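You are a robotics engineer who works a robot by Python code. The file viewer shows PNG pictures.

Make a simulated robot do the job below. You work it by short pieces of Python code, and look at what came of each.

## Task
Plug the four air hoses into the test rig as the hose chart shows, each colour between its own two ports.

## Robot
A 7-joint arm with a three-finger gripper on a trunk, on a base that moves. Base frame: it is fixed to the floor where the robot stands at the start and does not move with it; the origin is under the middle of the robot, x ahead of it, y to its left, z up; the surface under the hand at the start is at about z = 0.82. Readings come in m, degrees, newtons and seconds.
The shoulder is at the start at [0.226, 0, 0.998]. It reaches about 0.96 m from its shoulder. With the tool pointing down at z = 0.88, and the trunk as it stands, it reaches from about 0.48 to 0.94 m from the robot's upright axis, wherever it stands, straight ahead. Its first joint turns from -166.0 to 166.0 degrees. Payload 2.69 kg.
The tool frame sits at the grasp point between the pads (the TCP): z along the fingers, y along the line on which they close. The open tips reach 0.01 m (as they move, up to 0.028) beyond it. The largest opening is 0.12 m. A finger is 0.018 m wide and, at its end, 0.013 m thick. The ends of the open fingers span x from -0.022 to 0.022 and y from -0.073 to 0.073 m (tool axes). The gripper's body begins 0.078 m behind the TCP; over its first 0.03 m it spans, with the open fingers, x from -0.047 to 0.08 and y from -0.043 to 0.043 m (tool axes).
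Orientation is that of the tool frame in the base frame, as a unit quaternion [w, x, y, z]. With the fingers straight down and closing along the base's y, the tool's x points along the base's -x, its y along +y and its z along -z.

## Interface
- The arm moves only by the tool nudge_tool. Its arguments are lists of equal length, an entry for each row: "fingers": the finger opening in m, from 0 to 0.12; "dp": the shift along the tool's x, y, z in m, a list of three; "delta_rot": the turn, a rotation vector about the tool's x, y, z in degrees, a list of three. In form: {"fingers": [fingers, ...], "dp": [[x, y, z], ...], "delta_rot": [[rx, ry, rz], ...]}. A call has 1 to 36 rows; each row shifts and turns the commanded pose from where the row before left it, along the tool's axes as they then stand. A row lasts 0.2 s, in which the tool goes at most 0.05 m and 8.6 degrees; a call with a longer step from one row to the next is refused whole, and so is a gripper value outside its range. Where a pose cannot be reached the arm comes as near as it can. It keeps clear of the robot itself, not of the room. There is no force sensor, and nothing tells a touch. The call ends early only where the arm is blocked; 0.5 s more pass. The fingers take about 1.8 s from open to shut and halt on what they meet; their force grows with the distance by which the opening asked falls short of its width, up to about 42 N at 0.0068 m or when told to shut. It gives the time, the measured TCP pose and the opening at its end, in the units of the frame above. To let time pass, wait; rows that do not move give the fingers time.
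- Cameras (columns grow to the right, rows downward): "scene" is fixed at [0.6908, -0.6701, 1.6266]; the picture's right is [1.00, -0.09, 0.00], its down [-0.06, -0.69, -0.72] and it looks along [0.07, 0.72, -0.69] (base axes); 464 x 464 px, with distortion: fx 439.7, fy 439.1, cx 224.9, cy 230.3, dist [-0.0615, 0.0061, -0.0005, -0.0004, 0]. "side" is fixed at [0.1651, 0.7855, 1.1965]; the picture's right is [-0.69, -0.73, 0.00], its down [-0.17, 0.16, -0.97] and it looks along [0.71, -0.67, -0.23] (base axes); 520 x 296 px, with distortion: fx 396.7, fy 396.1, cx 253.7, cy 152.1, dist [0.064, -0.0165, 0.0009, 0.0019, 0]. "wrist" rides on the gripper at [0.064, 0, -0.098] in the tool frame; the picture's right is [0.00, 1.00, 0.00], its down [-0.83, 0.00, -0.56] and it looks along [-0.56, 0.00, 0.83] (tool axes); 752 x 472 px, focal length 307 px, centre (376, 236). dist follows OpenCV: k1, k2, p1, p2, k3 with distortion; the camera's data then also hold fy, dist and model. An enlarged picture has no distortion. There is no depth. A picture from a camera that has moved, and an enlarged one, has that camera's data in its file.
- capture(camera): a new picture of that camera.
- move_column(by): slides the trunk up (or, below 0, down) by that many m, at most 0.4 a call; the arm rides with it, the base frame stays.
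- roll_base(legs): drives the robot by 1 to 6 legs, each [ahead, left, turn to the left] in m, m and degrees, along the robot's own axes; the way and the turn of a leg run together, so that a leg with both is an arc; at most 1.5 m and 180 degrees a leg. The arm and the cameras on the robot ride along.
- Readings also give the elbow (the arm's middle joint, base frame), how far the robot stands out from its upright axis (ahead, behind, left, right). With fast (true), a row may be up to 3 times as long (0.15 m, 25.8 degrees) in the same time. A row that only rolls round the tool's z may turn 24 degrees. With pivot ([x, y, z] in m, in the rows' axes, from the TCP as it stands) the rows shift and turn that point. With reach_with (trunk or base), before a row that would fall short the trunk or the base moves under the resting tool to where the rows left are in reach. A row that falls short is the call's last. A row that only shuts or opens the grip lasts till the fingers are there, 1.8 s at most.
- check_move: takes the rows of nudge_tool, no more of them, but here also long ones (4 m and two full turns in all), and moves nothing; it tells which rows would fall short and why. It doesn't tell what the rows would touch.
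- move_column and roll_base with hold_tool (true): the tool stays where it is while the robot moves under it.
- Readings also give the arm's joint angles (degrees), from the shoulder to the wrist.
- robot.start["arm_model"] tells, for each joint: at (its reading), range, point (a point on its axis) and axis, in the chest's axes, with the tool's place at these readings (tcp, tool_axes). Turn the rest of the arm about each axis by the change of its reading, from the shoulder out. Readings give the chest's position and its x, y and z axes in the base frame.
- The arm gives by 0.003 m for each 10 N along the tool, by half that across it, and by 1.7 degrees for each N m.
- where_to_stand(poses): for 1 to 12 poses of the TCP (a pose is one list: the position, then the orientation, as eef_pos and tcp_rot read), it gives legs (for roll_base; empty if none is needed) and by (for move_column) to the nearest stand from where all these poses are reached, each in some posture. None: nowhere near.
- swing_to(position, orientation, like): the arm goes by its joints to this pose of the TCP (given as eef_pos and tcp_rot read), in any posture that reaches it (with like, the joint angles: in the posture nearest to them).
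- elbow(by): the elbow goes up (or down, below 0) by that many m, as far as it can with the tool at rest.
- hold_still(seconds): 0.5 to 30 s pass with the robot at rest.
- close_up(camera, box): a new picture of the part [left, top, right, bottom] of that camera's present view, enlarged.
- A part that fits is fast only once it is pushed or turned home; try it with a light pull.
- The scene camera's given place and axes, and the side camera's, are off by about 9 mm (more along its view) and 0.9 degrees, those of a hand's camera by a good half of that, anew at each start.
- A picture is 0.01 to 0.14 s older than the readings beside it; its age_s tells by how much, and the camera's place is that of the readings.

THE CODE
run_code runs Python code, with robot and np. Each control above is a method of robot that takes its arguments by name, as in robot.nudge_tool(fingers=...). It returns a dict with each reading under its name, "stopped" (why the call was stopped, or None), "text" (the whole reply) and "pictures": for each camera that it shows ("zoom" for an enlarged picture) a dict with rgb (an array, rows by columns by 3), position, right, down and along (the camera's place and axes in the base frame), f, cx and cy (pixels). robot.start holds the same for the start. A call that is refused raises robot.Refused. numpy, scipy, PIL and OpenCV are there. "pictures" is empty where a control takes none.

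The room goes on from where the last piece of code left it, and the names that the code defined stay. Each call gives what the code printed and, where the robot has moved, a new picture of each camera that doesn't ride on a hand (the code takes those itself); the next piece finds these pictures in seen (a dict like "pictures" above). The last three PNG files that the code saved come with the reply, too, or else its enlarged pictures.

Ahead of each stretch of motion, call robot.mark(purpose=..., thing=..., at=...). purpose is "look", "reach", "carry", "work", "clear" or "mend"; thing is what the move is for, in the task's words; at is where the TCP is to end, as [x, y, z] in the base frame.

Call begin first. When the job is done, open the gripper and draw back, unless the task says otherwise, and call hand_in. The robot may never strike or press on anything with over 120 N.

Request:
begin()

```text
The code runs in /workdir/runs/start0.
t: 0.0
eef_pos: [0.5735, 0.017, 1.0002]
tcp_rot: [0.0, 0.0, 1.0, 0.0]
finger_gap: 0.1202
joint angles: [-69.2, 109.3, 60.9, 119.9, 58.0, 103.5, 120.3]
elbow: [0.3725, 0.3, 1.1338]
trunk travel left (down, up): [-0.575, 0.038]
robot x, y, heading: [-0.0012, -0.0024, 0.2]
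stands out: [0.623, 0.306, 0.37, 0.306]
chest position: [0.1271, -0.0002, 0.9976]
chest axes: [[1.0, 0.0, 0.0], [0.0, 1.0, 0.0], [0.0, 0.0, 1.0]]
at 0 s; pictures: scene, side
```

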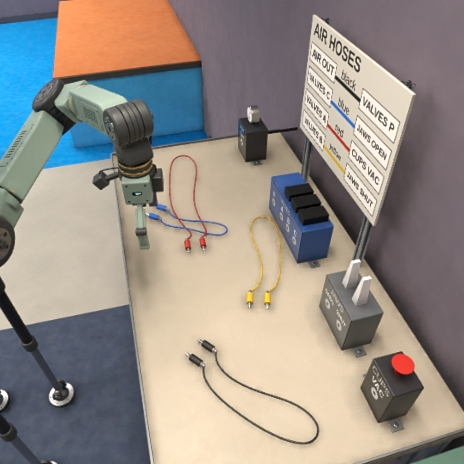

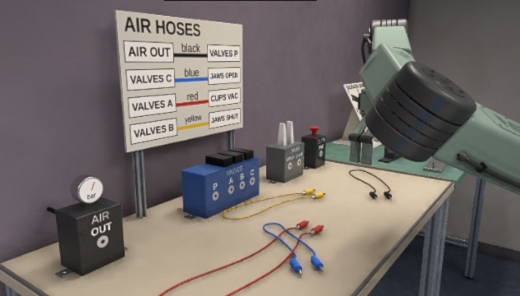

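```python
print(robot.start.keys())
print(robot.start['arm_model'])
for k,v in robot.start['pictures'].items():
    print(k,{a:(b if a!='rgb' else b.shape) for a,b in v.items()})
from PIL import Image
w=robot.capture(camera='wrist')
print(w['text'])
for k,v in w['pictures'].items():
    print(k,{a:(b if a!='rgb' else b.shape) for a,b in v.items()})
    Image.fromarray(v['rgb']).save('w0.png')
z=robot.close_up(camera='side',box=[105,0,255,150]); Image.fromarray(z['pictures']['zoom']['rgb']).save('z1.png')
print(z['text'])
z=robot.close_up(camera='side',box=[170,110,340,240]); Image.fromarray(z['pictures']['zoom']['rgb']).save('z2.png')
print({a:(b if a!='rgb' else b.shape) for a,b in z['pictures']['zoom'].items()})
```

```text
dict_keys(['stopped', 'text', 't', 'eef_pos', 'tcp_rot', 'finger_gap', 'joint angles', 'elbow', 'trunk travel left (down, up)', 'robot x, y, heading', 'stands out', 'chest position', 'chest axes', 'pictures', 'arm_model'])
{'at': [-69.21, 109.27, 60.86, 119.93, 58.0, 103.51, 120.34], 'range': [[-164.0, 164.0], [-66.0, 124.0], [-147.0, 147.0], [2.0, 147.0], [-164.0, 164.0], [-115.0, 115.0], [-172.0, 172.0]], 'point': [[0.1, 0.0, 0.1], [0.1, 0.0, 0.0], [0.1362, 0.0953, 0.0356], [0.2474, 0.3015, 0.135], [0.3276, 0.2237, 0.1801], [0.4478, 0.0182, 0.2374], [0.4478, 0.0182, 0.1674]], 'axis': [[0.0, 0.0, -1.0], [0.9349, -0.355, 0.0], [0.3351, 0.8825, 0.33], [0.5576, 0.0965, -0.8245], [0.491, -0.8392, 0.2338], [0.8631, 0.505, 0.0001], [0.0002, -0.0001, -1.0]], 'slides': [False, False, False, False, False, False, False], 'tcp': [0.4479, 0.0182, 0.002], 'tool_axes': [[-1.0, 0.0001, -0.0002], [0.0001, 1.0, -0.0001], [0.0002, -0.0001, -1.0]]}
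scene {'position': array([ 0.6908, -0.6701,  1.6266]), 'right': array([ 0.9959, -0.0906,  0.    ]), 'down': array([-0.0627, -0.6891, -0.7219]), 'along': array([ 0.0654,  0.719 , -0.692 ]), 'f': 439.7, 'cx': 224.9, 'cy': 230.3, 'fy': 439.1, 'dist': array([-0.0615,  0.0061, -0.0005, -0.0004,  0.    ]), 'model': 'radial', 'age_s': 0.1, 'rgb': (464, 464, 3)}
wrist {'position': array([0.509 , 0.0165, 1.0984]), 'right': array([-4.4e-03,  1.0e+00,  7.0e-04]), 'down': array([0.8312, 0.0032, 0.556 ]), 'along': array([ 0.556 ,  0.003 , -0.8312]), 'f': 306.7, 'cx': 376.0, 'cy': 236.0, 'age_s': 0.04, 'rgb': (472, 752, 3)}
side {'position': array([0.1651, 0.7855, 1.1965]), 'right': array([-0.6874, -0.7263,  0.    ]), 'down': array([-0.1674,  0.1585, -0.9731]), 'along': array([ 0.7068, -0.6688, -0.2305]), 'f': 396.7, 'cx': 253.7, 'cy': 152.1, 'fy': 396.1, 'dist': array([ 0.064 , -0.0165,  0.0009,  0.0019,  0.    ]), 'model': 'radial', 'age_s': 0.089, 'rgb': (296, 520, 3)}
taken
wrist {'position': array([0.509 , 0.0165, 1.0984]), 'right': array([-4.4e-03,  1.0e+00,  7.0e-04]), 'down': array([0.8312, 0.0032, 0.556 ]), 'along': array([ 0.556 ,  0.003 , -0.8312]), 'f': 306.7, 'cx': 376.0, 'cy': 236.0, 'age_s': 0.04, 'rgb': (472, 752, 3)}
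1.99 times; it has an f, cx and cy of its own
{'position': array([0.1651, 0.7855, 1.1965]), 'right': array([-0.6874, -0.7263,  0.    ]), 'down': array([-0.1674,  0.1585, -0.9731]), 'along': array([ 0.7068, -0.6688, -0.2305]), 'f': 902.1, 'cx': 257.2, 'cy': 95.7, 'age_s': 0.089, 'rgb': (295, 520, 3)}
at 0 s; pictures: w0.png, z1.png, z2.png
```

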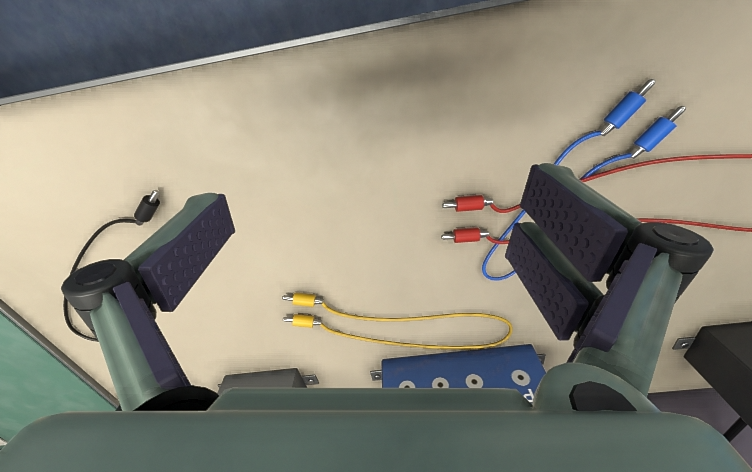

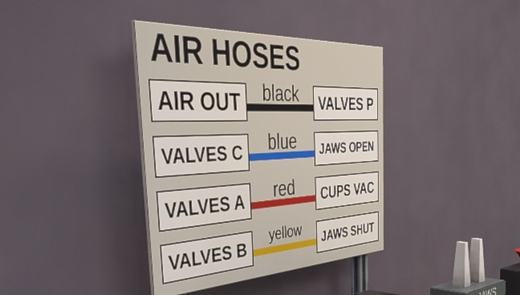

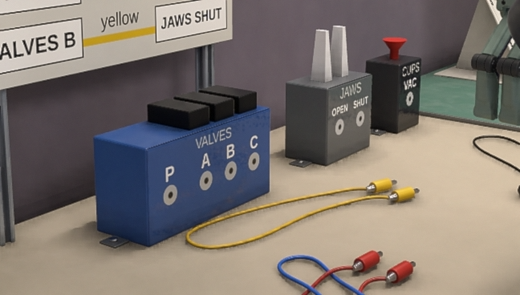

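```python
import cv2, pickle
def zoom(cam,box,name=None):
    z=robot.close_up(camera=cam,box=box)['pictures']['zoom']
    if name: Image.fromarray(z['rgb']).save(name)
    return z
Z={}
Z['sc_rb']=zoom('scene',[130,140,250,260],'a.png')
Z['sc_y']=zoom('scene',[225,170,345,320],'b.png')
Z['sc_k']=zoom('scene',[175,325,335,455],'c.png')
for k in Z: print(k,{a:(b if a!='rgb' else b.shape) for a,b in Z[k].items()})
```

```text
sc_rb {'position': array([ 0.6908, -0.6701,  1.6266]), 'right': array([ 0.9959, -0.0906,  0.    ]), 'down': array([-0.0627, -0.6891, -0.7219]), 'along': array([ 0.0654,  0.719 , -0.692 ]), 'f': 1690.7, 'cx': 366.8, 'cy': 349.1, 'age_s': 0.1, 'rgb': (464, 464, 3)}
sc_y {'position': array([ 0.6908, -0.6701,  1.6266]), 'right': array([ 0.9959, -0.0906,  0.    ]), 'down': array([-0.0627, -0.6891, -0.7219]), 'along': array([ 0.0654,  0.719 , -0.692 ]), 'f': 1348.5, 'cx': 46.2, 'cy': 186.1, 'age_s': 0.1, 'rgb': (464, 464, 3)}
sc_k {'position': array([ 0.6908, -0.6701,  1.6266]), 'right': array([ 0.9959, -0.0906,  0.    ]), 'down': array([-0.0627, -0.6891, -0.7219]), 'along': array([ 0.0654,  0.719 , -0.692 ]), 'f': 1249.3, 'cx': 144.2, 'cy': -229.8, 'age_s': 0.1, 'rgb': (464, 464, 3)}
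at 0 s; pictures: a.png, b.png, c.png
```

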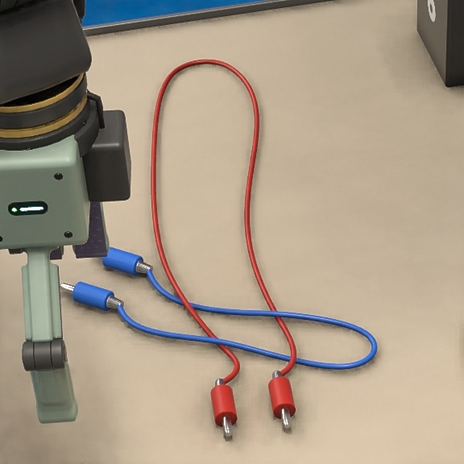

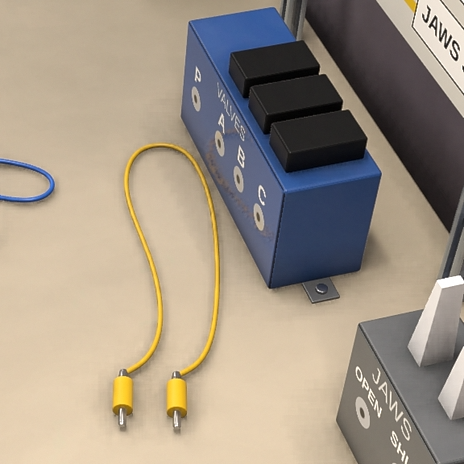

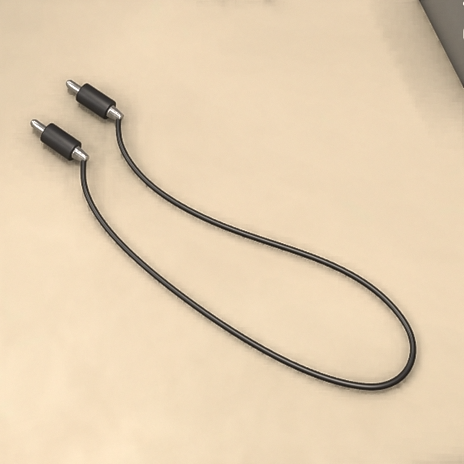

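```python
Z['si_air']=zoom('side',[30,170,160,285],'a.png')
Z['si_val']=zoom('side',[175,150,275,220],'b.png')
Z['si_jaw']=zoom('side',[260,120,340,185],'c.png')
for k in ['si_air','si_val','si_jaw']: print(k,{a:(b if a!='rgb' else b.shape) for a,b in Z[k].items()})
```

```text
si_air {'position': array([0.1651, 0.7855, 1.1965]), 'right': array([-0.6874, -0.7263,  0.    ]), 'down': array([-0.1674,  0.1585, -0.9731]), 'along': array([ 0.7068, -0.6688, -0.2305]), 'f': 1025.8, 'cx': 664.9, 'cy': -45.4, 'age_s': 0.089, 'rgb': (295, 520, 3)}
si_val {'position': array([0.1651, 0.7855, 1.1965]), 'right': array([-0.6874, -0.7263,  0.    ]), 'down': array([-0.1674,  0.1585, -0.9731]), 'along': array([ 0.7068, -0.6688, -0.2305]), 'f': 1673.2, 'cx': 380.8, 'cy': 8.9, 'age_s': 0.089, 'rgb': (295, 520, 3)}
si_jaw {'position': array([0.1651, 0.7855, 1.1965]), 'right': array([-0.6874, -0.7263,  0.    ]), 'down': array([-0.1674,  0.1585, -0.9731]), 'along': array([ 0.7068, -0.6688, -0.2305]), 'f': 1799.6, 'cx': 50.7, 'cy': 145.7, 'age_s': 0.089, 'rgb': (295, 520, 3)}
at 0 s; pictures: a.png, b.png, c.png
```

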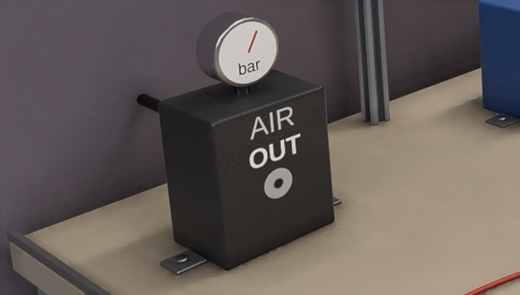

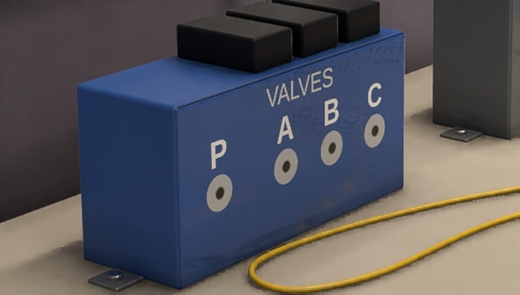

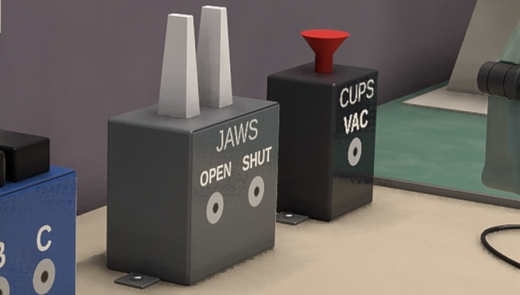

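```python
Z['w_red']=zoom('wrist',[420,180,545,260],'a.png')
Z['w_blue']=zoom('wrist',[580,70,720,175],'b.png')
Z['w_yel']=zoom('wrist',[260,275,385,345],'c.png')
for k in ['w_red','w_blue','w_yel']: print(k,{a:(b if a!='rgb' else b.shape) for a,b in Z[k].items()})
```

```text
w_red {'position': array([0.509 , 0.0165, 1.0984]), 'right': array([-4.4e-03,  1.0e+00,  7.0e-04]), 'down': array([0.8312, 0.0032, 0.556 ]), 'along': array([ 0.556 ,  0.003 , -0.8312]), 'f': 1809.5, 'cx': -252.4, 'cy': 330.4, 'age_s': 0.04, 'rgb': (472, 752, 3)}
w_blue {'position': array([0.509 , 0.0165, 1.0984]), 'right': array([-4.4e-03,  1.0e+00,  7.0e-04]), 'down': array([0.8312, 0.0032, 0.556 ]), 'along': array([ 0.556 ,  0.003 , -0.8312]), 'f': 1378.7, 'cx': -855.7, 'cy': 746.2, 'age_s': 0.04, 'rgb': (472, 752, 3)}
w_yel {'position': array([0.509 , 0.0165, 1.0984]), 'right': array([-4.4e-03,  1.0e+00,  7.0e-04]), 'down': array([0.8312, 0.0032, 0.556 ]), 'along': array([ 0.556 ,  0.003 , -0.8312]), 'f': 1845.1, 'cx': 697.9, 'cy': -209.2, 'age_s': 0.04, 'rgb': (472, 752, 3)}
at 0 s; pictures: a.png, b.png, c.png
```

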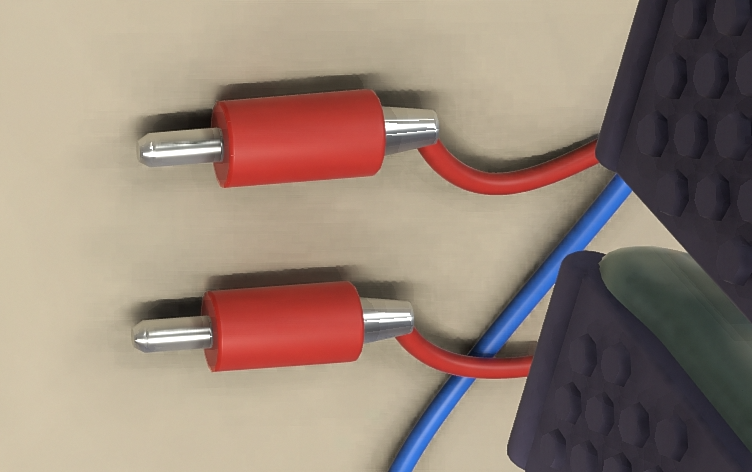

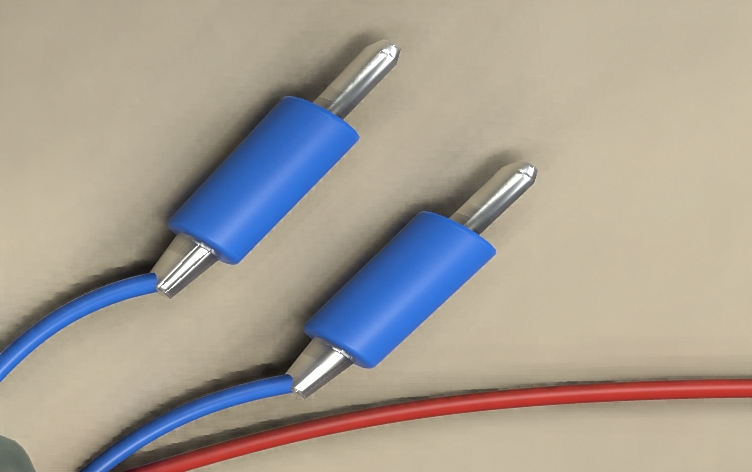

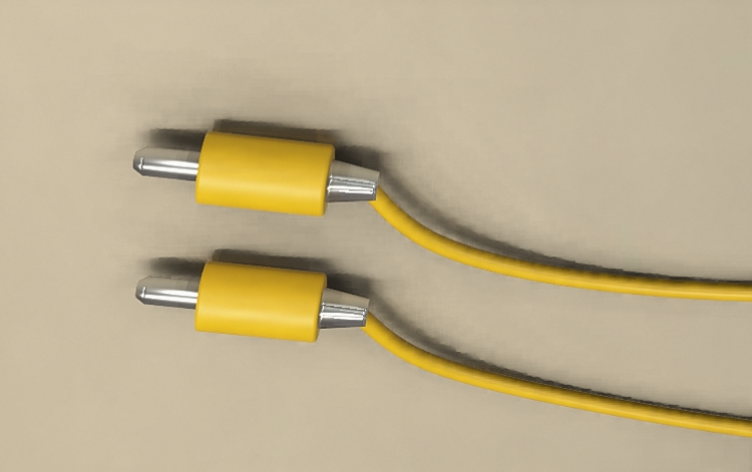

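```python
from scipy.spatial.transform import Rotation as Rot
np.set_printoptions(precision=4,suppress=True,linewidth=160)
def camR(p):
    R=np.array([p['right'],p['down'],p['along']],float).T
    U,S,Vt=np.linalg.svd(R); return U@Vt
def ray(p,u,v):
    if 'dist' in p:
        K=np.array([[p['f'],0,p['cx']],[0,p['fy'],p['cy']],[0,0,1]])
        x,y=cv2.undistortPoints(np.array([[[u,v]]],float),K,p['dist'])[0,0]
    else:
        x,y=(u-p['cx'])/p['f'],(v-p['cy'])/p['f']
    d=camR(p)@np.array([x,y,1.]); return np.array(p['position']),d/np.linalg.norm(d)
def onz(p,u,v,z):
    o,d=ray(p,u,v); return o+d*(z-o[2])/d[2]
def tri(rs):
    A=np.zeros((3,3));b=np.zeros(3)
    for o,d in rs:
        M=np.eye(3)-np.outer(d,d);A+=M;b+=M@o
    X=np.linalg.solve(A,b)
    return X,[float(np.linalg.norm(np.cross(X-o,d))) for o,d in rs]
def proj(p,X):
    c=camR(p).T@(np.array(X)-p['position'])
    if 'dist' in p:
        K=np.array([[p['f'],0,p['cx']],[0,p['fy'],p['cy']],[0,0,1]])
        return cv2.projectPoints(c[None],np.zeros(3),np.zeros(3),K,p['dist'])[0][0,0]
    return np.array([p['f']*c[0]/c[2]+p['cx'],p['f']*c[1]/c[2]+p['cy']])
W0=w['pictures']['wrist']
S0=robot.start['pictures']
obs={'P':[(Z['sc_y'],196,99),(Z['si_val'],219.5,193),(W0,521,378)],
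'A':[(Z['sc_y'],220,143),(Z['si_val'],286,166),(W0,474,381)],
'B':[(Z['sc_y'],239,179),(Z['si_val'],331,148),(W0,441,384)],
'C':[(Z['sc_y'],259,217),(Z['si_val'],374,130),(W0,407,386)],
'OPEN':[(Z['sc_y'],362,412),(Z['si_jaw'],215,208)],
'AIR':[(Z['sc_rb'],432,10),(Z['si_air'],278,183)],
'VAC':[(S0['scene'],376,394),(Z['si_jaw'],354,152)],
'SHUT':[(S0['scene'],336,331),(Z['si_jaw'],256,191)],
'red1':[(Z['sc_rb'],224,402),(Z['w_red'],300,138)],
'red2':[(Z['sc_rb'],282,395),(Z['w_red'],285,326)],
'yel1':[(Z['sc_y'],122,391),(Z['w_yel'],264,173)],
'yel2':[(Z['sc_y'],176,394),(Z['w_yel'],260,302)],
'blu1':[(Z['sc_rb'],92,296),(Z['w_blue'],265,180)],
'blu2':[(Z['sc_rb'],122,261),(Z['w_blue'],400,290)],
}
for k,o in obs.items():
    X,e=tri([ray(*a) for a in o]); print(k,X,np.round(e,4))
for k in ['red1','red2','yel1','yel2','blu1','blu2']:
    print(k,[onz(*a,0.828) for a in obs[k]])
for u,v in [(93,99),(60,140)]: print(onz(Z['sc_k'],u,v,0.828))
print(onz(W0,147,208,0.828))
# table corners
for u,v in [(110,150),(152,463),(130,300),(275,133),(463,428)]: print('tab',onz(S0['scene'],u,v,0.82))
```

```text
P [0.9022 0.2168 0.8638] [0.0025 0.0027 0.005 ]
A [0.9124 0.1564 0.8635] [0.0038 0.0032 0.0067]
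B [0.9202 0.112  0.8633] [0.0036 0.0034 0.0067]
C [0.9276 0.0663 0.8632] [0.0042 0.0043 0.0081]
OPEN [ 0.9608 -0.1251  0.8665] [0.0007 0.0007]
AIR [0.8531 0.5189 0.8649] [0.0004 0.0004]
VAC [ 0.9993 -0.3335  0.865 ] [0.0012 0.0012]
SHUT [ 0.9687 -0.1868  0.8621] [0.0074 0.0074]
red1 [0.6626 0.119  0.8186] [0.0076 0.0076]
red2 [0.7024 0.1234 0.8173] [0.007 0.007]
yel1 [ 0.7966 -0.0687  0.8253] [0.0081 0.0081]
yel2 [ 0.8364 -0.0748  0.825 ] [0.0077 0.0077]
blu1 [0.5717 0.2471 0.807 ] [0.0065 0.0065]
blu2 [0.5936 0.2905 0.8014] [0.0057 0.0057]
red1 [array([0.6677, 0.1179, 0.828 ]), array([0.6506, 0.1101, 0.828 ])]
red2 [array([0.7062, 0.1209, 0.828 ]), array([0.6885, 0.114 , 0.828 ])]
yel1 [array([ 0.8022, -0.0633,  0.828 ]), array([ 0.7843, -0.0709,  0.828 ])]
yel2 [array([ 0.8415, -0.0696,  0.828 ]), array([ 0.8233, -0.0767,  0.828 ])]
blu1 [array([0.578 , 0.2312, 0.828 ]), array([0.5629, 0.2245, 0.828 ])]
blu2 [array([0.5986, 0.2672, 0.828 ]), array([0.5828, 0.2598, 0.828 ])]
[ 0.6981 -0.18    0.828 ]
[ 0.6729 -0.2106  0.828 ]
[ 0.6571 -0.2114  0.828 ]
tab [0.4242 0.5841 0.82  ]
tab [ 0.5889 -0.4005  0.82  ]
tab [ 0.5304 -0.0418  0.82  ]
tab [0.9841 0.638  0.82  ]
tab [ 1.1565 -0.3973  0.82  ]
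at 0 s; pictures: none, as the robot has not moved
```

```python
print(repr(robot.start['tcp_rot']),repr(robot.start['eef_pos']))
print(robot.start['text'])
Z['w_f2']=zoom('wrist',[470,150,760-8,380],'a.png')
Z['w_f1']=zoom('wrist',[50,170,300,340],'b.png')
Z['sc_grip']=zoom('scene',[75,95,205,260],'c.png')
for k in ['w_f2','w_f1','sc_grip']: print(k,{a:(b if a!='rgb' else b.shape) for a,b in Z[k].items() if a in('f','cx','cy','rgb')})
```

```text
[0.0, 0.0, 1.0, 0.0] [0.5735, 0.017, 1.0002]
t: 0.0
eef_pos: [0.5735, 0.017, 1.0002]
tcp_rot: [0.0, 0.0, 1.0, 0.0]
finger_gap: 0.1202
joint angles: [-69.2, 109.3, 60.9, 119.9, 58.0, 103.5, 120.3]
elbow: [0.3725, 0.3, 1.1338]
trunk travel left (down, up): [-0.575, 0.038]
robot x, y, heading: [-0.0012, -0.0024, 0.2]
stands out: [0.623, 0.306, 0.37, 0.306]
chest position: [0.1271, -0.0002, 0.9976]
chest axes: [[1.0, 0.0, 0.0], [0.0, 1.0, 0.0], [0.0, 0.0, 1.0]]
w_f2 {'f': 629.4, 'cx': -19.6, 'cy': 176.5, 'rgb': (472, 752, 3)}
w_f1 {'f': 851.5, 'cx': 934.1, 'cy': 183.2, 'rgb': (472, 752, 3)}
sc_grip {'f': 1220.7, 'cx': 470.2, 'cy': 380.5, 'rgb': (464, 464, 3)}
at 0 s; pictures: a.png, b.png, c.png
```

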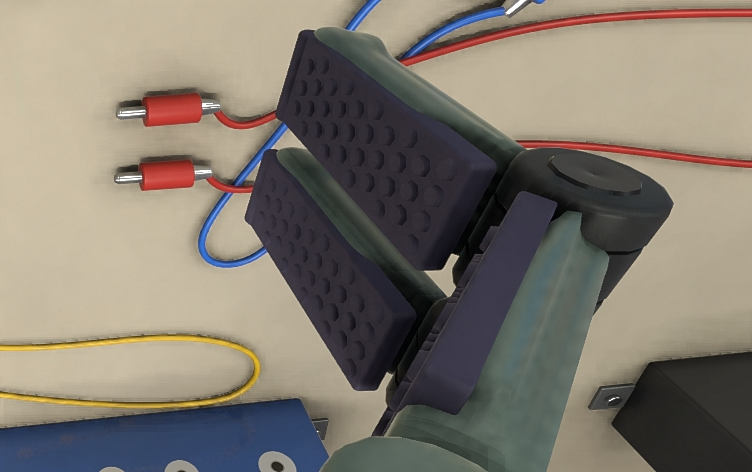

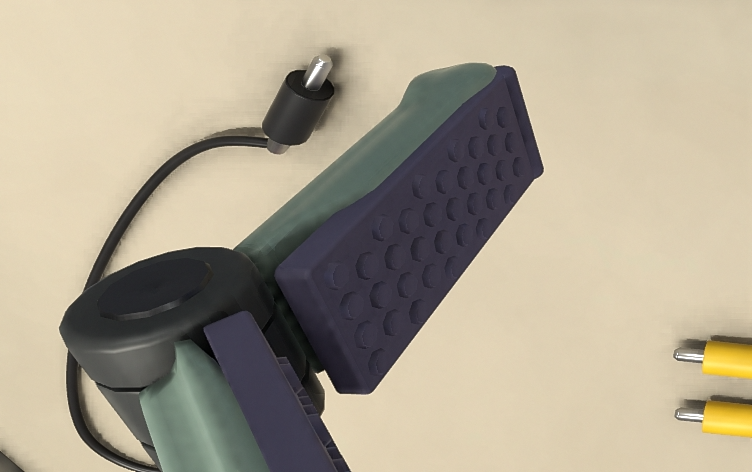

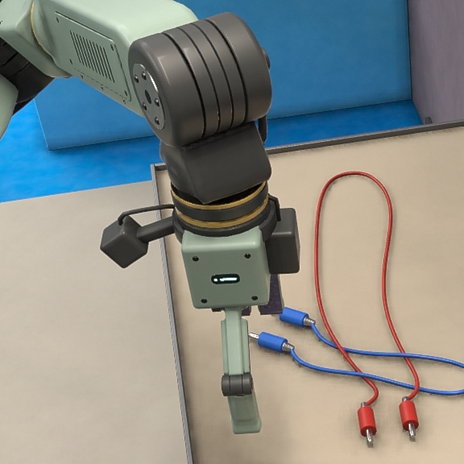

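```python
def qR(q): return Rot.from_quat([q[1],q[2],q[3],q[0]]).as_matrix()
def Rq(R):
    x,y,z,w_=Rot.from_matrix(R).as_quat(); return [w_,x,y,z]
cpos=np.array([0.064,0,-0.098]); a=np.arctan2(0.556,0.8312)
cR=np.array([[0,1,0],[-np.cos(a),0,-np.sin(a)],[-np.sin(a),0,np.cos(a)]]).T
def tray(p,u,v):
    d=cR@np.array([(u-p['cx'])/p['f'],(v-p['cy'])/p['f'],1]); return cpos,d
def ony(p,u,v,y):
    o,d=tray(p,u,v); return o+d*(y-o[1])/d[1]
for uv in [(300,31),(275,113),(487,177),(426,269),(264,151),(245,218),(407,318),(354,389)]: print(uv,ony(Z['w_f2'],*uv,0.06))
for uv in [(512,68),(543,172),(310,275),(368,393)]: print(uv,ony(Z['w_f1'],*uv,-0.06))
AM=robot.start['arm_model']
q0=np.array(AM['at']);PT=np.array(AM['point']);AX=np.array(AM['axis']);AX/=np.linalg.norm(AX,axis=1)[:,None];RG=np.array(AM['range'])
T0=np.array(AM['tcp']);R0=np.array(AM['tool_axes']).T
def fk(q,full=False):
    R=np.eye(3);t=np.zeros(3);pts=[]
    for i in range(7):
        pts.append(R@PT[i]+t)
        Ri=Rot.from_rotvec(AX[i]*np.radians(q[i]-q0[i])).as_matrix()
        t=R@(PT[i]-Ri@PT[i])+t;R=R@Ri
    if full: return R@T0+t,R@R0,pts
    return R@T0+t,R@R0
print(fk(np.zeros(7),True))
def down(psi,tilt=0):
    return Rot.from_euler('z',psi,degrees=True).as_matrix()@Rot.from_euler('y',-tilt,degrees=True).as_matrix()@np.diag([-1.,1,-1])
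from scipy.optimize import least_squares
def ik(p,R,qs,chest=np.array([0.1271,0,0.9976]),hd=0,j3=None):
    Rc=Rot.from_euler('z',hd,degrees=True).as_matrix()
    pc=Rc.T@(np.array(p)-chest);Rr=Rc.T@R
    def f(q):
        t,Rt=fk(q)
        r=np.r_[(t-pc)*1000,Rot.from_matrix(Rt@Rr.T).as_rotvec()*300]
        return np.r_[r,(q-qs)*0.001] if j3 is None else np.r_[r,(q[2]-j3)]
    s=least_squares(f,np.clip(qs,RG[:,0]+1e-3,RG[:,1]-1e-3),bounds=(RG[:,0],RG[:,1]))
    return s.x,np.linalg.norm(s.fun[:6])
print(ik([0.68,-0.2,0.85],down(140),q0-np.array([0,0,0,0,0,0,140])))
poses=[list([0.68,-0.2,0.85])+Rq(down(140)),[0.83,0.515,0.886]+Rq(down(10)),[0.977,-0.337,0.886]+Rq(down(10)),[0.57,0.228,0.85]+Rq(down(150)),[0.66,0.115,0.85]+Rq(down(-95))]
print(robot.where_to_stand(poses=poses)['text'])
```

```text
(300, 31) [0.021  0.06   0.0154]
(275, 113) [0.0035 0.06   0.0157]
(487, 177) [ 0.0225  0.06   -0.0361]
(426, 269) [ 0.0065  0.06   -0.0345]
(264, 151) [-0.0056  0.06    0.0157]
(245, 218) [-0.0232  0.06    0.0154]
(407, 318) [-0.0018  0.06   -0.0355]
(354, 389) [-0.0206  0.06   -0.033 ]
(512, 68) [ 0.0103 -0.06    0.0117]
(543, 172) [-0.0072 -0.06    0.0115]
(310, 275) [ 0.0111 -0.06   -0.0349]
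(368, 393) [-0.0047 -0.06   -0.0353]
(array([ 0.0999, -0.    , -0.9555]), array([[-1.    , -0.0001, -0.0001],
       [-0.0001,  1.    , -0.0001],
       [ 0.0001, -0.0001, -1.    ]]), [array([0.1, 0. , 0.1]), array([0.1, 0. , 0. ]), array([ 0.1  , -0.   , -0.108]), array([ 0.1352,  0.    , -0.36  ]), array([ 0.0999, -0.    , -0.4752]), array([ 0.0998, -0.    , -0.7201]), array([ 0.0998, -0.    , -0.7901])])
(array([-28.6646, 100.7653,  85.649 , 103.1247,  78.5287,  91.7334, -35.0432]), np.float64(1.3085382106976955e-05))
legs: [[0.225, 0.0, 0.0]]
by: -0.1
at 0 s; pictures: scene, side
```

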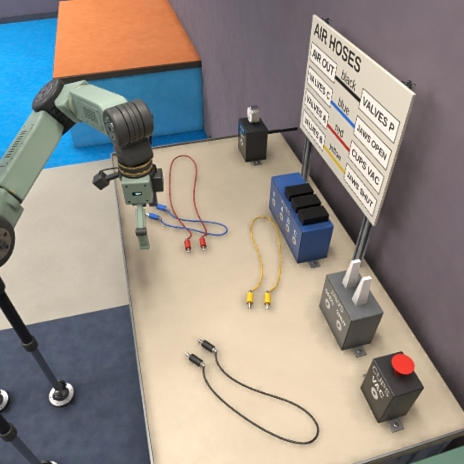

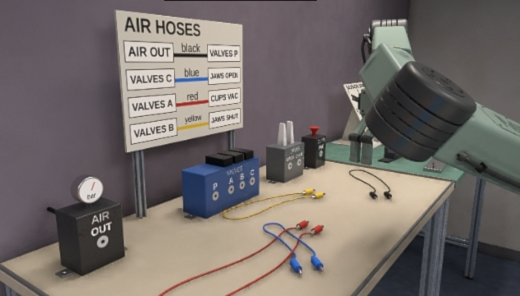

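```python
keyp={'k1':([0.69,-0.19,0.85],140),'k2':([0.67,-0.215,0.85],140),'r1':([0.657,0.122,0.85],-93),'r2':([0.695,0.125,0.85],-93),
'y1':([0.792,-0.06,0.85],-97),'y2':([0.83,-0.066,0.85],-97),'b1':([0.575,0.223,0.85],135),'b2':([0.596,0.258,0.85],135),
'AIR':([0.825,0.515,0.886],10),'P':([0.875,0.212,0.886],10),'A':([0.885,0.152,0.886],10),'C':([0.90,0.062,0.886],10),'OPEN':([0.935,-0.13,0.886],10),'VAC':([0.972,-0.337,0.886],10)}
def scan(p,psi,chest,fam):
    out=[]
    sh=chest+np.array([0.1,0,0]); az=np.degrees(np.arctan2(p[1]-sh[1],p[0]-sh[0]))
    for j3 in [45,60,80,100,120,140]:
        best=None
        for j7 in(-100,100):
            if fam=='AL': qs=np.array([-az-40,105,j3,90,j3,90,j7]);jj=j3
            if fam=='BL': qs=np.array([-az-40,105,j3,90,j3-180,-90,j7]);jj=j3
            if fam=='AR': qs=np.array([-az+40,105,-j3,90,-j3,90,j7]);jj=-j3
            if fam=='BR': qs=np.array([-az+40,105,-j3,90,180-j3,-90,j7]);jj=-j3
            q,e=ik(p,down(psi),qs.astype(float),chest,j3=jj)
            if e<0.5 and abs(q[2]-jj)<1: best=q;break
        out.append(None if best is None else int(best[6]))
    return out
import time
for chest in [np.array([0.1271+0.18,0,0.9976])]:
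    for k,(p,psi) in keyp.items():
        print(k,{f:scan(p,psi,chest,f) for f in ['AL','BL']})
print(onz(S0['scene'],61,396,0.02),onz(S0['scene'],0,399,0.02))
```

```text
k1 {'AL': [None, None, -58, None, None, None], 'BL': [None, None, 121, None, None, None]}
k2 {'AL': [None, None, -64, None, None, None], 'BL': [None, None, 115, None, None, None]}
r1 {'AL': [None, None, -124, None, None, None], 'BL': [None, None, 56, None, None, None]}
r2 {'AL': [None, None, -129, None, None, None], 'BL': [None, None, 50, None, None, None]}
y1 {'AL': [None, None, -154, None, None, None], 'BL': [None, None, 25, None, None, None]}
y2 {'AL': [None, None, -150, None, None, None], 'BL': [None, None, 29, None, None, None]}
b1 {'AL': [None, None, 34, None, None, None], 'BL': [None, None, -145, None, None, None]}
b2 {'AL': [None, None, 33, None, None, None], 'BL': [None, None, -146, None, None, None]}
AIR {'AL': [None, -164, -166, -164, -160, -153], 'BL': [None, 15, 13, 15, 19, 26]}
P {'AL': [None, None, 144, 152, None, None], 'BL': [None, None, -35, -27, None, None]}
A {'AL': [None, None, 136, 145, None, None], 'BL': [None, None, -43, -34, None, None]}
C {'AL': [None, None, 125, 134, None, None], 'BL': [None, None, -54, -45, None, None]}
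OPEN {'AL': [None, None, 110, 116, None, None], 'BL': [None, None, -69, -63, None, None]}
VAC {'AL': [None, 112, 110, 112, 117, 123], 'BL': [None, -67, -69, -67, -62, -56]}
[0.1333 0.1396 0.02  ] [-0.1017  0.1436  0.02  ]
at 0 s; pictures: none, as the robot has not moved
```

```python
def ik2(p,R,qs,chest,j2,hd=0):
    Rc=Rot.from_euler('z',hd,degrees=True).as_matrix()
    pc=Rc.T@(np.array(p)-chest);Rr=Rc.T@R
    def f(q):
        t,Rt=fk(q)
        return np.r_[(t-pc)*1000,Rot.from_matrix(Rt@Rr.T).as_rotvec()*300,(q[1]-j2)*0.3]
    lo=RG[:,0].copy();hi=RG[:,1].copy();lo[6]=-400;hi[6]=400
    s=least_squares(f,np.clip(qs,lo+1e-3,hi-1e-3),bounds=(lo,hi),max_nfev=60)
    return s.x,np.linalg.norm(s.fun[:6])
def sol(p,psi,base,fam,j2=105):
    chest=np.array([base[0]+0.1271,base[1],0.9976]);sh=chest+[0.1,0,0]
    az=np.degrees(np.arctan2(p[1]-sh[1],p[0]-sh[0]));phi=az-40
    qs=np.array([-az-40,j2,85,90,80,90,180+phi-psi]) if fam=='A' else np.array([-az-40,j2,85,90,-100,-90,phi-psi])
    q,e=ik2(p,down(psi),qs.astype(float),chest,j2)
    return np.round(q).astype(int),round(e,1)
for base in [(0.145,0.22),(0.135,0.28)]:
    print(base)
    for k in ['k1','k2','P','AIR']: print(' ',k,sol(*keyp[k],base,'A',100),sol(*keyp[k],base,'A',115))
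    print('  AIRpre',sol([0.77,0.505,0.95],10,base,'A',105))
for base in [(0.185,-0.02),(0.19,-0.06)]:
    print(base)
    for k in ['r1','r2','y1','y2','b1','b2','A','C','OPEN','VAC']: print(' ',k,sol(*keyp[k],base,'B',105))
def plen(p,pts,z=0.823):
    X=np.array([onz(p,*a,z) for a in pts]);return np.linalg.norm(np.diff(X,axis=0),axis=1).sum()
print('black',plen(Z['sc_k'],[(119,118),(122,150),(145,182),(200,216),(270,243),(340,268),(390,302),(412,340),(403,374),(370,386),(320,377),(250,343),(180,294),(120,243),(90,200),(84,160)]))
print('yellow',plen(Z['sc_y'],[(128,373),(152,352),(161,315),(154,265),(135,215),(126,180),(135,153),(160,145),(187,153),(206,190),(217,250),(216,310),(205,355),(182,375)]))
print('red',plen(Z['sc_rb'],[(222,382),(237,368),(225,348),(190,310),(163,260),(153,190),(155,120),(168,78),(200,61),(235,70),(255,105),(254,160),(247,215),(255,270),(278,315),(294,350),(282,373)]))
print('blue',plen(Z['sc_rb'],[(120,306),(130,324),(165,335),(220,341),(280,357),(335,366),(368,360),(374,342),(350,325),(290,314),(230,311),(180,301),(155,285),(149,270)]))
```

```text
(0.145, 0.22)
  k1 (array([  3, 100,  86,  98,  80,  93, -61]), np.float64(0.0)) (array([  3, 115,  99,  98,  66,  78, -57]), np.float64(0.0))
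  k2 (array([  7, 100,  86,  96,  80,  93, -63]), np.float64(0.0)) (array([  8, 115, 100,  96,  66,  78, -59]), np.float64(0.0))
  P (array([-50, 100,  80, 100,  78,  98, 119]), np.float64(0.0)) (array([-51, 115,  93, 100,  66,  83, 123]), np.float64(0.0))
  AIR (array([-80, 100,  82,  91,  80,  98, 157]), np.float64(0.0)) (array([-80, 115,  96,  91,  65,  84, 161]), np.float64(0.0))
  AIRpre (array([-87, 105,  75,  98,  73, 102, 155]), np.float64(0.0))
(0.135, 0.28)
  k1 (array([ 12, 100,  88,  85,  80,  93, -57]), np.float64(0.0)) (array([ 14, 115, 105,  85,  63,  79, -53]), np.float64(0.0))
  k2 (array([ 17, 100,  88,  82,  80,  93, -59]), np.float64(0.0)) (array([ 19, 115, 107,  82,  62,  79, -54]), np.float64(0.0))
  P (array([-42, 100,  81,  97,  79,  98, 114]), np.float64(0.0)) (array([-42, 115,  94,  97,  65,  84, 118]), np.float64(0.0))
  AIR (array([-76, 100,  81,  96,  79,  98, 148]), np.float64(0.0)) (array([-77, 115,  94,  96,  65,  84, 153]), np.float64(0.0))
  AIRpre (array([-83, 105,  74, 103,  71, 102, 146]), np.float64(0.0))
(0.185, -0.02)
  r1 (array([-105,  105,   76,  143, -110,  -86,   54]), np.float64(0.0))
  r2 (array([ -98,  105,   79,  137, -108,  -86,   54]), np.float64(0.0))
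  y1 (array([ -59,  105,   83,  126, -106,  -87,   30]), np.float64(0.0))
  y2 (array([ -55,  105,   85,  118, -106,  -87,   33]), np.float64(0.0))
  b1 (array([-130,  105,   77,  141, -109,  -86, -147]), np.float64(0.0))
  b2 (array([-126,  105,   80,  134, -108,  -87, -144]), np.float64(0.0))
  A (array([ -72,  105,   84,  100, -106,  -93,  -39]), np.float64(0.0))
  C (array([ -62,  105,   84,  102, -106,  -93,  -51]), np.float64(0.0))
  OPEN (array([ -36,  105,   86,   93, -105,  -93,  -68]), np.float64(0.0))
  VAC (array([  -2,  105,   94,   61, -105,  -94,  -70]), np.float64(0.0))
(0.19, -0.06)
  r1 (array([-110,  105,   78,  140, -109,  -86,   62]), np.float64(0.0))
  r2 (array([-103,  105,   80,  134, -108,  -87,   61]), np.float64(0.0))
  y1 (array([ -66,  105,   83,  127, -106,  -87,   35]), np.float64(0.0))
  y2 (array([ -61,  105,   85,  120, -106,  -87,   38]), np.float64(0.0))
  b1 (array([-132,  105,   79,  136, -108,  -86, -140]), np.float64(0.0))
  b2 (array([-127,  105,   82,  129, -107,  -87, -137]), np.float64(0.0))
  A (array([ -75,  105,   85,   97, -106,  -93,  -34]), np.float64(0.0))
  C (array([ -66,  105,   84,  101, -106,  -93,  -46]), np.float64(0.0))
  OPEN (array([ -42,  105,   85,   95, -105,  -93,  -65]), np.float64(0.0))
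  VAC (array([  -9,  105,   92,   69, -105,  -94,  -71]), np.float64(0.0))
black 0.5549770877251846
yellow 0.5668837987808473
red 0.8120729109881439
blue 0.4031028167997765
at 0 s; pictures: none, as the robot has not moved
```

```python
LOG=[]
def state(r):
    global last
    last=r
    p=np.array(r['eef_pos']);R=qR(r['tcp_rot'])
    psi=np.degrees(np.arctan2(-R[1,0],-R[0,0]))
    print('t',r.get('t'),'pos',p,'psi %.2f'%psi,'z-axis',R[:,2],'gap',r['finger_gap'],'q',r['joint angles'],'elbow',r.get('elbow'),'base',r.get('robot x, y, heading'),'chest',r.get('chest position'),'stopped',r['stopped'])
    return p,R
PICS={}
def snap(name,save=None):
    r=robot.capture(camera='wrist');p=r['pictures']['wrist'];p['tcp']=np.array(last['eef_pos']);p['R']=qR(last['tcp_rot']);PICS[name]=p
    Image.fromarray(p['rgb']).save(save or 'w.png');return p
robot.mark(purpose='reach',thing='black hose',at=[0.714,0.267,1.0])
r=robot.roll_base(legs=[[0.14,0.25,0]])
print(r['text']);p,R=state(r)
W1=snap('W1')
print(R.T@(W1['position']-p), R.T@camR(W1))
print(np.diag([-1,1,-1])@(W0['position']-np.array(robot.start['eef_pos'])), np.diag([-1,1,-1])@camR(W0))
```

```text
t: 2.7
eef_pos: [0.7112, 0.2689, 1.0001]
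tcp_rot: [0.0, 0.0, 1.0, 0.0]
finger_gap: 0.1202
joint angles: [-69.2, 109.3, 60.9, 119.9, 58.0, 103.5, 120.3]
elbow: [0.5105, 0.5534, 1.1351]
trunk travel left (down, up): [-0.575, 0.038]
robot x, y, heading: [0.1377, 0.2521, 0.1]
stands out: [0.623, 0.306, 0.37, 0.306]
chest position: [0.2627, 0.252, 0.9975]
chest axes: [[1.0, 0.0016, 0.0002], [-0.0016, 1.0, 0.0003], [-0.0002, -0.0003, 1.0]]
t 2.7 pos [0.7112 0.2689 1.0001] psi -0.00 z-axis [ 0.  0. -1.] gap 0.1202 q [-69.2, 109.3, 60.9, 119.9, 58.0, 103.5, 120.3] elbow [0.5105, 0.5534, 1.1351] base [0.1377, 0.2521, 0.1] chest [0.2627, 0.252, 0.9975] stopped None
[ 0.0632 -0.0018 -0.0987] [[ 0.0068 -0.831  -0.5562]
 [ 1.      0.0056  0.0039]
 [-0.0001 -0.5562  0.831 ]]
[ 0.0645 -0.0005 -0.0982] [[ 0.0044 -0.8312 -0.556 ]
 [ 1.      0.0032  0.003 ]
 [-0.0007 -0.556   0.8312]]
at 3 s; pictures: scene, side, w.png
```

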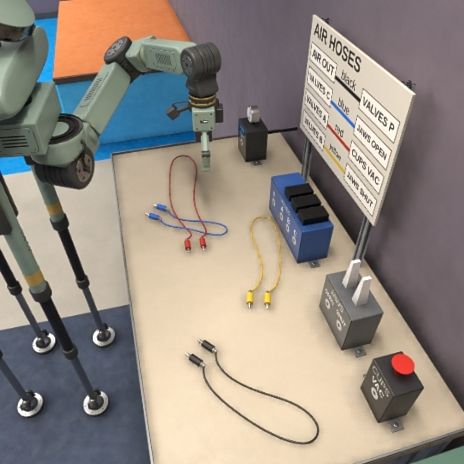

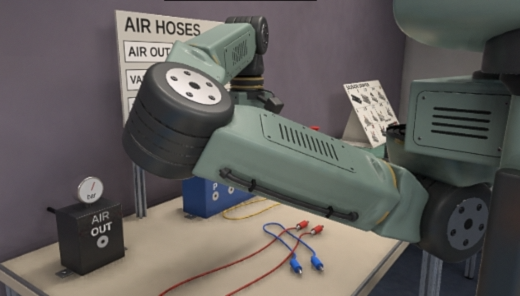

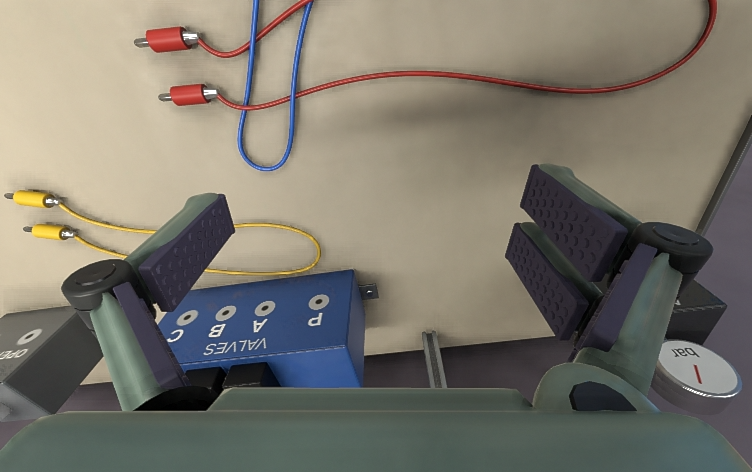

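```python
def z6(cam,u,v,s=6.0):
    Wd,Hd={'wrist':(752,472),'scene':(464,464),'side':(520,296)}[cam]
    hw,hh=Wd/s/2,Hd/s/2
    u=min(max(u,hw),Wd-hw);v=min(max(v,hh),Hd-hh)
    return zoom(cam,[float(u-hw),float(v-hh),float(u+hw),float(v+hh)])
def norm_uv(p,u,v): # -> normalised camera coords
    o,d=ray(p,u,v);c=camR(p).T@d;return c[:2]/c[2]
def comp(mask,u,v):
    n,l,st,ce=cv2.connectedComponentsWithStats(mask.astype(np.uint8))
    if n<2: return None
    ys,xs=np.nonzero(l);k=np.argmin((xs-u)**2+(ys-v)**2);return l==l[ys[k],xs[k]]
def hullc(m):
    cs,_=cv2.findContours(m.astype(np.uint8),cv2.RETR_EXTERNAL,cv2.CHAIN_APPROX_NONE);c=max(cs,key=len)
    h=cv2.convexHull(c);M=cv2.moments(h);return np.array([M['m10']/M['m00'],M['m01']/M['m00']])+0.5,h
def cmask(rgb,col):
    r,g,b=[cv2.GaussianBlur(rgb[...,i].astype(np.float32),(0,0),1.0) for i in range(3)]
    if col=='r': return (r-g)>0.42*r
    if col=='y': return ((g-b)>0.5*g)&(r>60)
    if col=='b': return (b-r)>0.3*b
    if col=='k': return (r+g+b)<270
def plugc(z,u,v,col,k=None):
    m=cmask(z['rgb'],col).astype(np.uint8)
    k=k or 21
    m2=cv2.morphologyEx(m,cv2.MORPH_OPEN,cv2.getStructuringElement(cv2.MORPH_ELLIPSE,(k,k)))
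    c=comp(m2,u,v);c=(cv2.dilate(c.astype(np.uint8),np.ones((k//3|1,k//3|1),np.uint8))>0)&(m>0)
    return hullc(c)
def portc(z,u,v,rad):
    g=cv2.GaussianBlur(z['rgb'][...,0].astype(np.float32),(0,0),1.0)
    yy,xx=np.mgrid[:g.shape[0],:g.shape[1]];d=np.hypot(xx-u,yy-v)
    hi=np.percentile(g[d<rad*0.8],75);lo=np.percentile(g[(d<rad*1.6)],20)
    m=cv2.morphologyEx((g>(hi+lo)/2).astype(np.uint8),cv2.MORPH_OPEN,np.ones((3,3),np.uint8))
    return hullc(comp(m,u,v))
def tile(items,name='a.png',sz=200):
    out=[]
    for z,c,h in items:
        im=z['rgb'].copy();cv2.polylines(im,[h],True,(0,255,0),1);cv2.circle(im,(int(c[0]),int(c[1])),1,(255,0,255),-1)
        x,y,ww,hh=cv2.boundingRect(h);s=int(max(ww,hh)*0.9)+4
        im=cv2.copyMakeBorder(im,s,s,s,s,cv2.BORDER_CONSTANT);out.append(cv2.resize(im[int(c[1]):int(c[1])+2*s,int(c[0]):int(c[0])+2*s],(sz,sz)))
    while len(out)%6: out.append(np.zeros((sz,sz,3),np.uint8))
    Image.fromarray(np.vstack([np.hstack(out[i:i+6]) for i in range(0,len(out),6)])).save(name)
OBS=[] # (view,landmark,xn,yn,sigma in rad)
def tozoom(full,z,u,v):
    n=norm_uv(full,u,v);return n*z['f']+[z['cx'],z['cy']]
def add(view,lm,z,c,sig): OBS.append((view,lm,*norm_uv(z,*c),sig))
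items=[]
for lm,(u,v) in {'P':(319,301),'A':(265,308),'B':(225,313),'C':(187,317),'OPEN':(30,336)}.items():
    z=z6('wrist',u,v);c,h=portc(z,*tozoom(W1,z,u,v),55);items.append((z,c,h));add('W1',lm,z,c,0.0006)
for lm,(u,v) in {'r1':(166,39),'r2':(188,95),'y1':(32,199),'y2':(47,232)}.items():
    z=z6('wrist',u,v);c,h=plugc(z,*tozoom(W1,z,u,v),lm[0],35);items.append((z,c,h));add('W1',lm,z,c,0.0015)
for lm,zk,(u,v) in [('r1','w_red',(300,138)),('r2','w_red',(285,326)),('y1','w_yel',(264,173)),('y2','w_yel',(260,302)),('b1','w_blue',(265,180)),('b2','w_blue',(400,290))]:
    c,h=plugc(Z[zk],u,v,lm[0],35);items.append((Z[zk],c,h));add('W0',lm,Z[zk],c,0.0015)
for lm,(u,v) in {'P':(521,378),'A':(474,381)}.items():
    c,h=portc(W0,u,v,9);items.append((W0,c,h));add('W0',lm,W0,c,0.0015)
tile(items,'a.png')
items=[]
SC=seen['scene']
for lm,(u,v) in {'P':(274,203),'A':(282,217),'B':(288,229),'C':(294,241),'OPEN':(328,304),'SHUT':(339,325),'VAC':(376,393),'AIR':(242,143)}.items():
    z=z6('scene',u,v);c,h=portc(z,*tozoom(SC,z,u,v),20);items.append((z,c,h));add('scene',lm,z,c,0.0008)
for lm,(u,v) in {'r1':(188,244),'r2':(203,242),'y1':(250,297),'y2':(268,298),'b1':(154,217),'b2':(162,208),'k1':(207,345),'k2':(196,359)}.items():
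    z=z6('scene',u,v);c,h=plugc(z,*tozoom(SC,z,u,v),lm[0],17);items.append((z,c,h));add('scene',lm,z,c,0.0012)
for lm,zk,(u,v) in [('P','si_val',(219.5,193)),('A','si_val',(286,166)),('B','si_val',(331,148)),('C','si_val',(374,130)),('OPEN','si_jaw',(215,208)),('SHUT','si_jaw',(256,191)),('VAC','si_jaw',(354,152)),('AIR','si_air',(278,183))]:
    c,h=portc(Z[zk],u,v,16);items.append((Z[zk],c,h));add('side',lm,Z[zk],c,0.0006)
SI=seen['side']
for lm,(u,v) in {'r1':(317,230),'r2':(302,225),'b1':(317,262),'b2':(296,265)}.items():
    z=z6('side',u,v);c,h=plugc(z,*tozoom(SI,z,u,v),lm[0],23);items.append((z,c,h));add('side',lm,z,c,0.0015)
tile(items,'b.png')
zz=zoom('wrist',[200,0,360,130],'c.png')
```

```text
at 3 s; pictures: a.png, b.png, c.png
```

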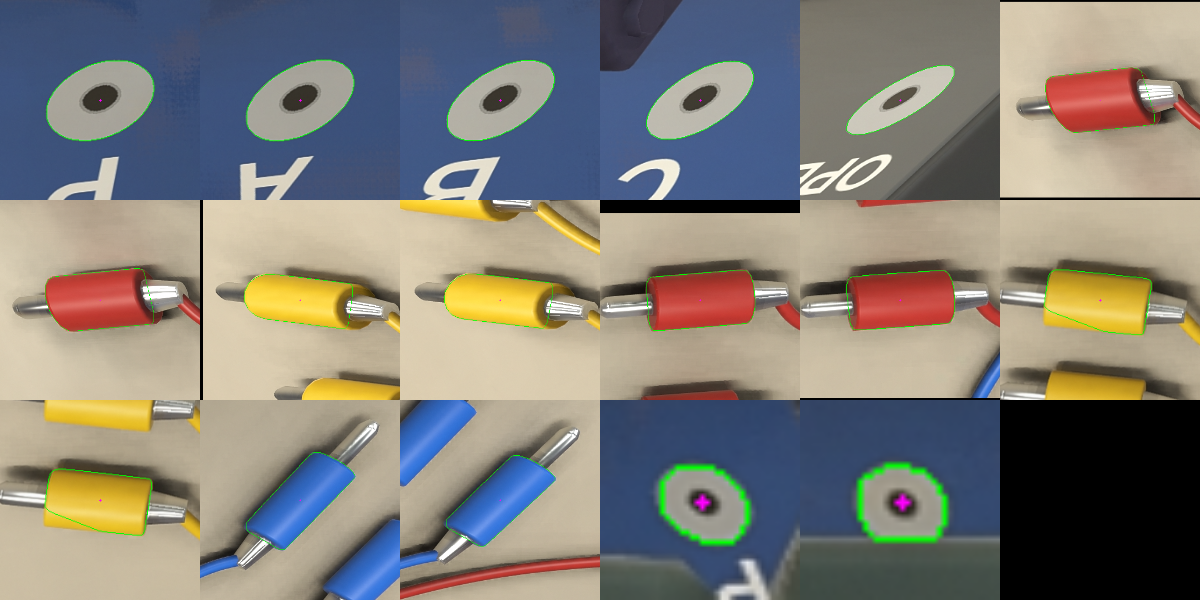

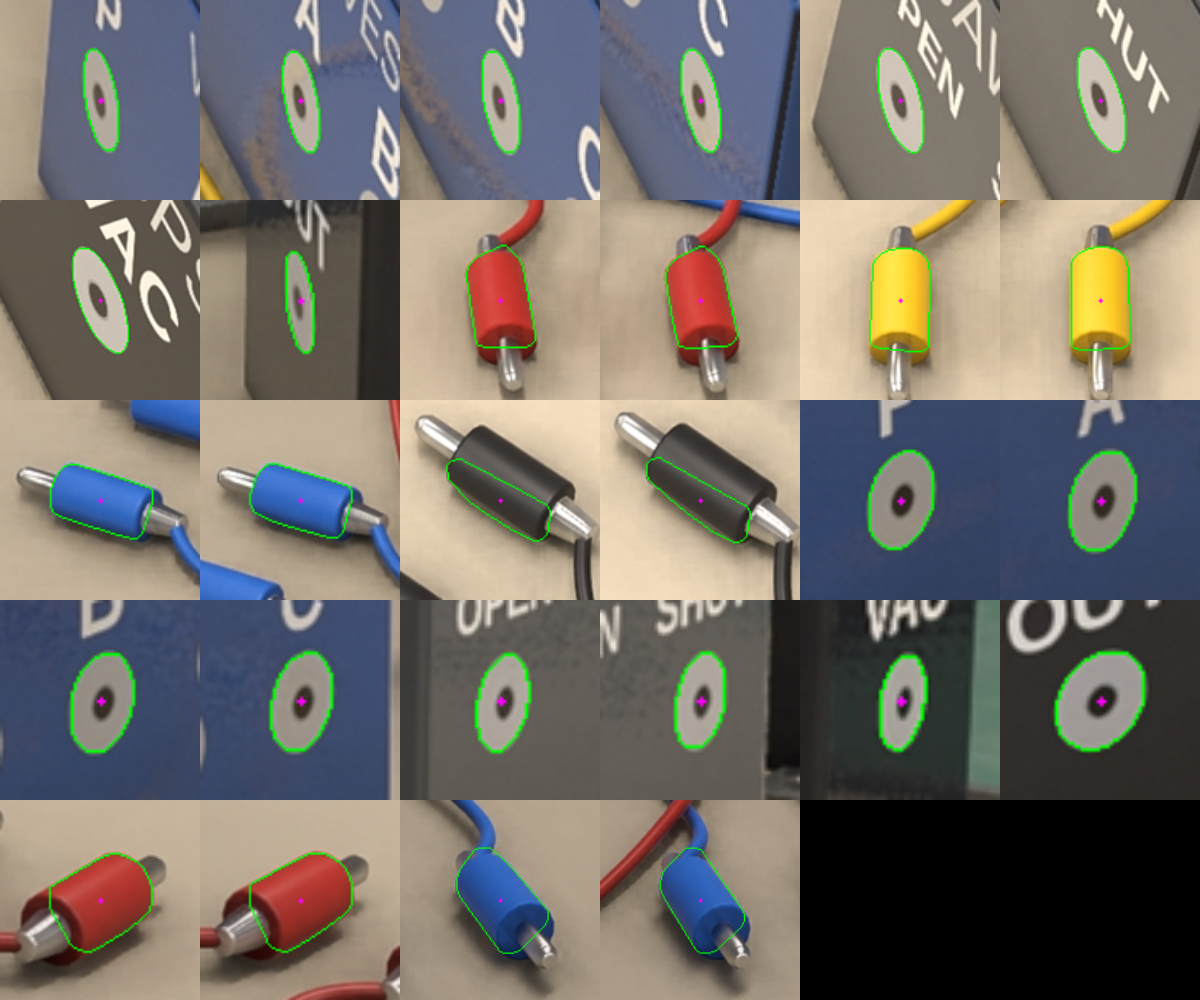

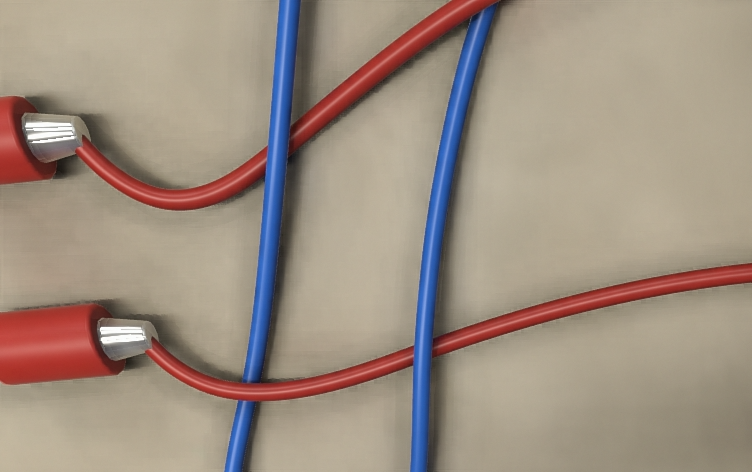

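```python
def big(z,name,box=None,s=2):
    im=z['rgb'] if box is None else z['rgb'][box[1]:box[3],box[0]:box[2]]
    Image.fromarray(cv2.resize(im,None,fx=s,fy=s,interpolation=cv2.INTER_CUBIC)).save(name)
z=z6('wrist',270,95);big(z,'a.png',s=1.5)
z=z6('scene',192,225);big(z,'b.png')
z=z6('side',290,238);big(z,'c.png')
```

```text
at 3 s; pictures: a.png, b.png, c.png
```

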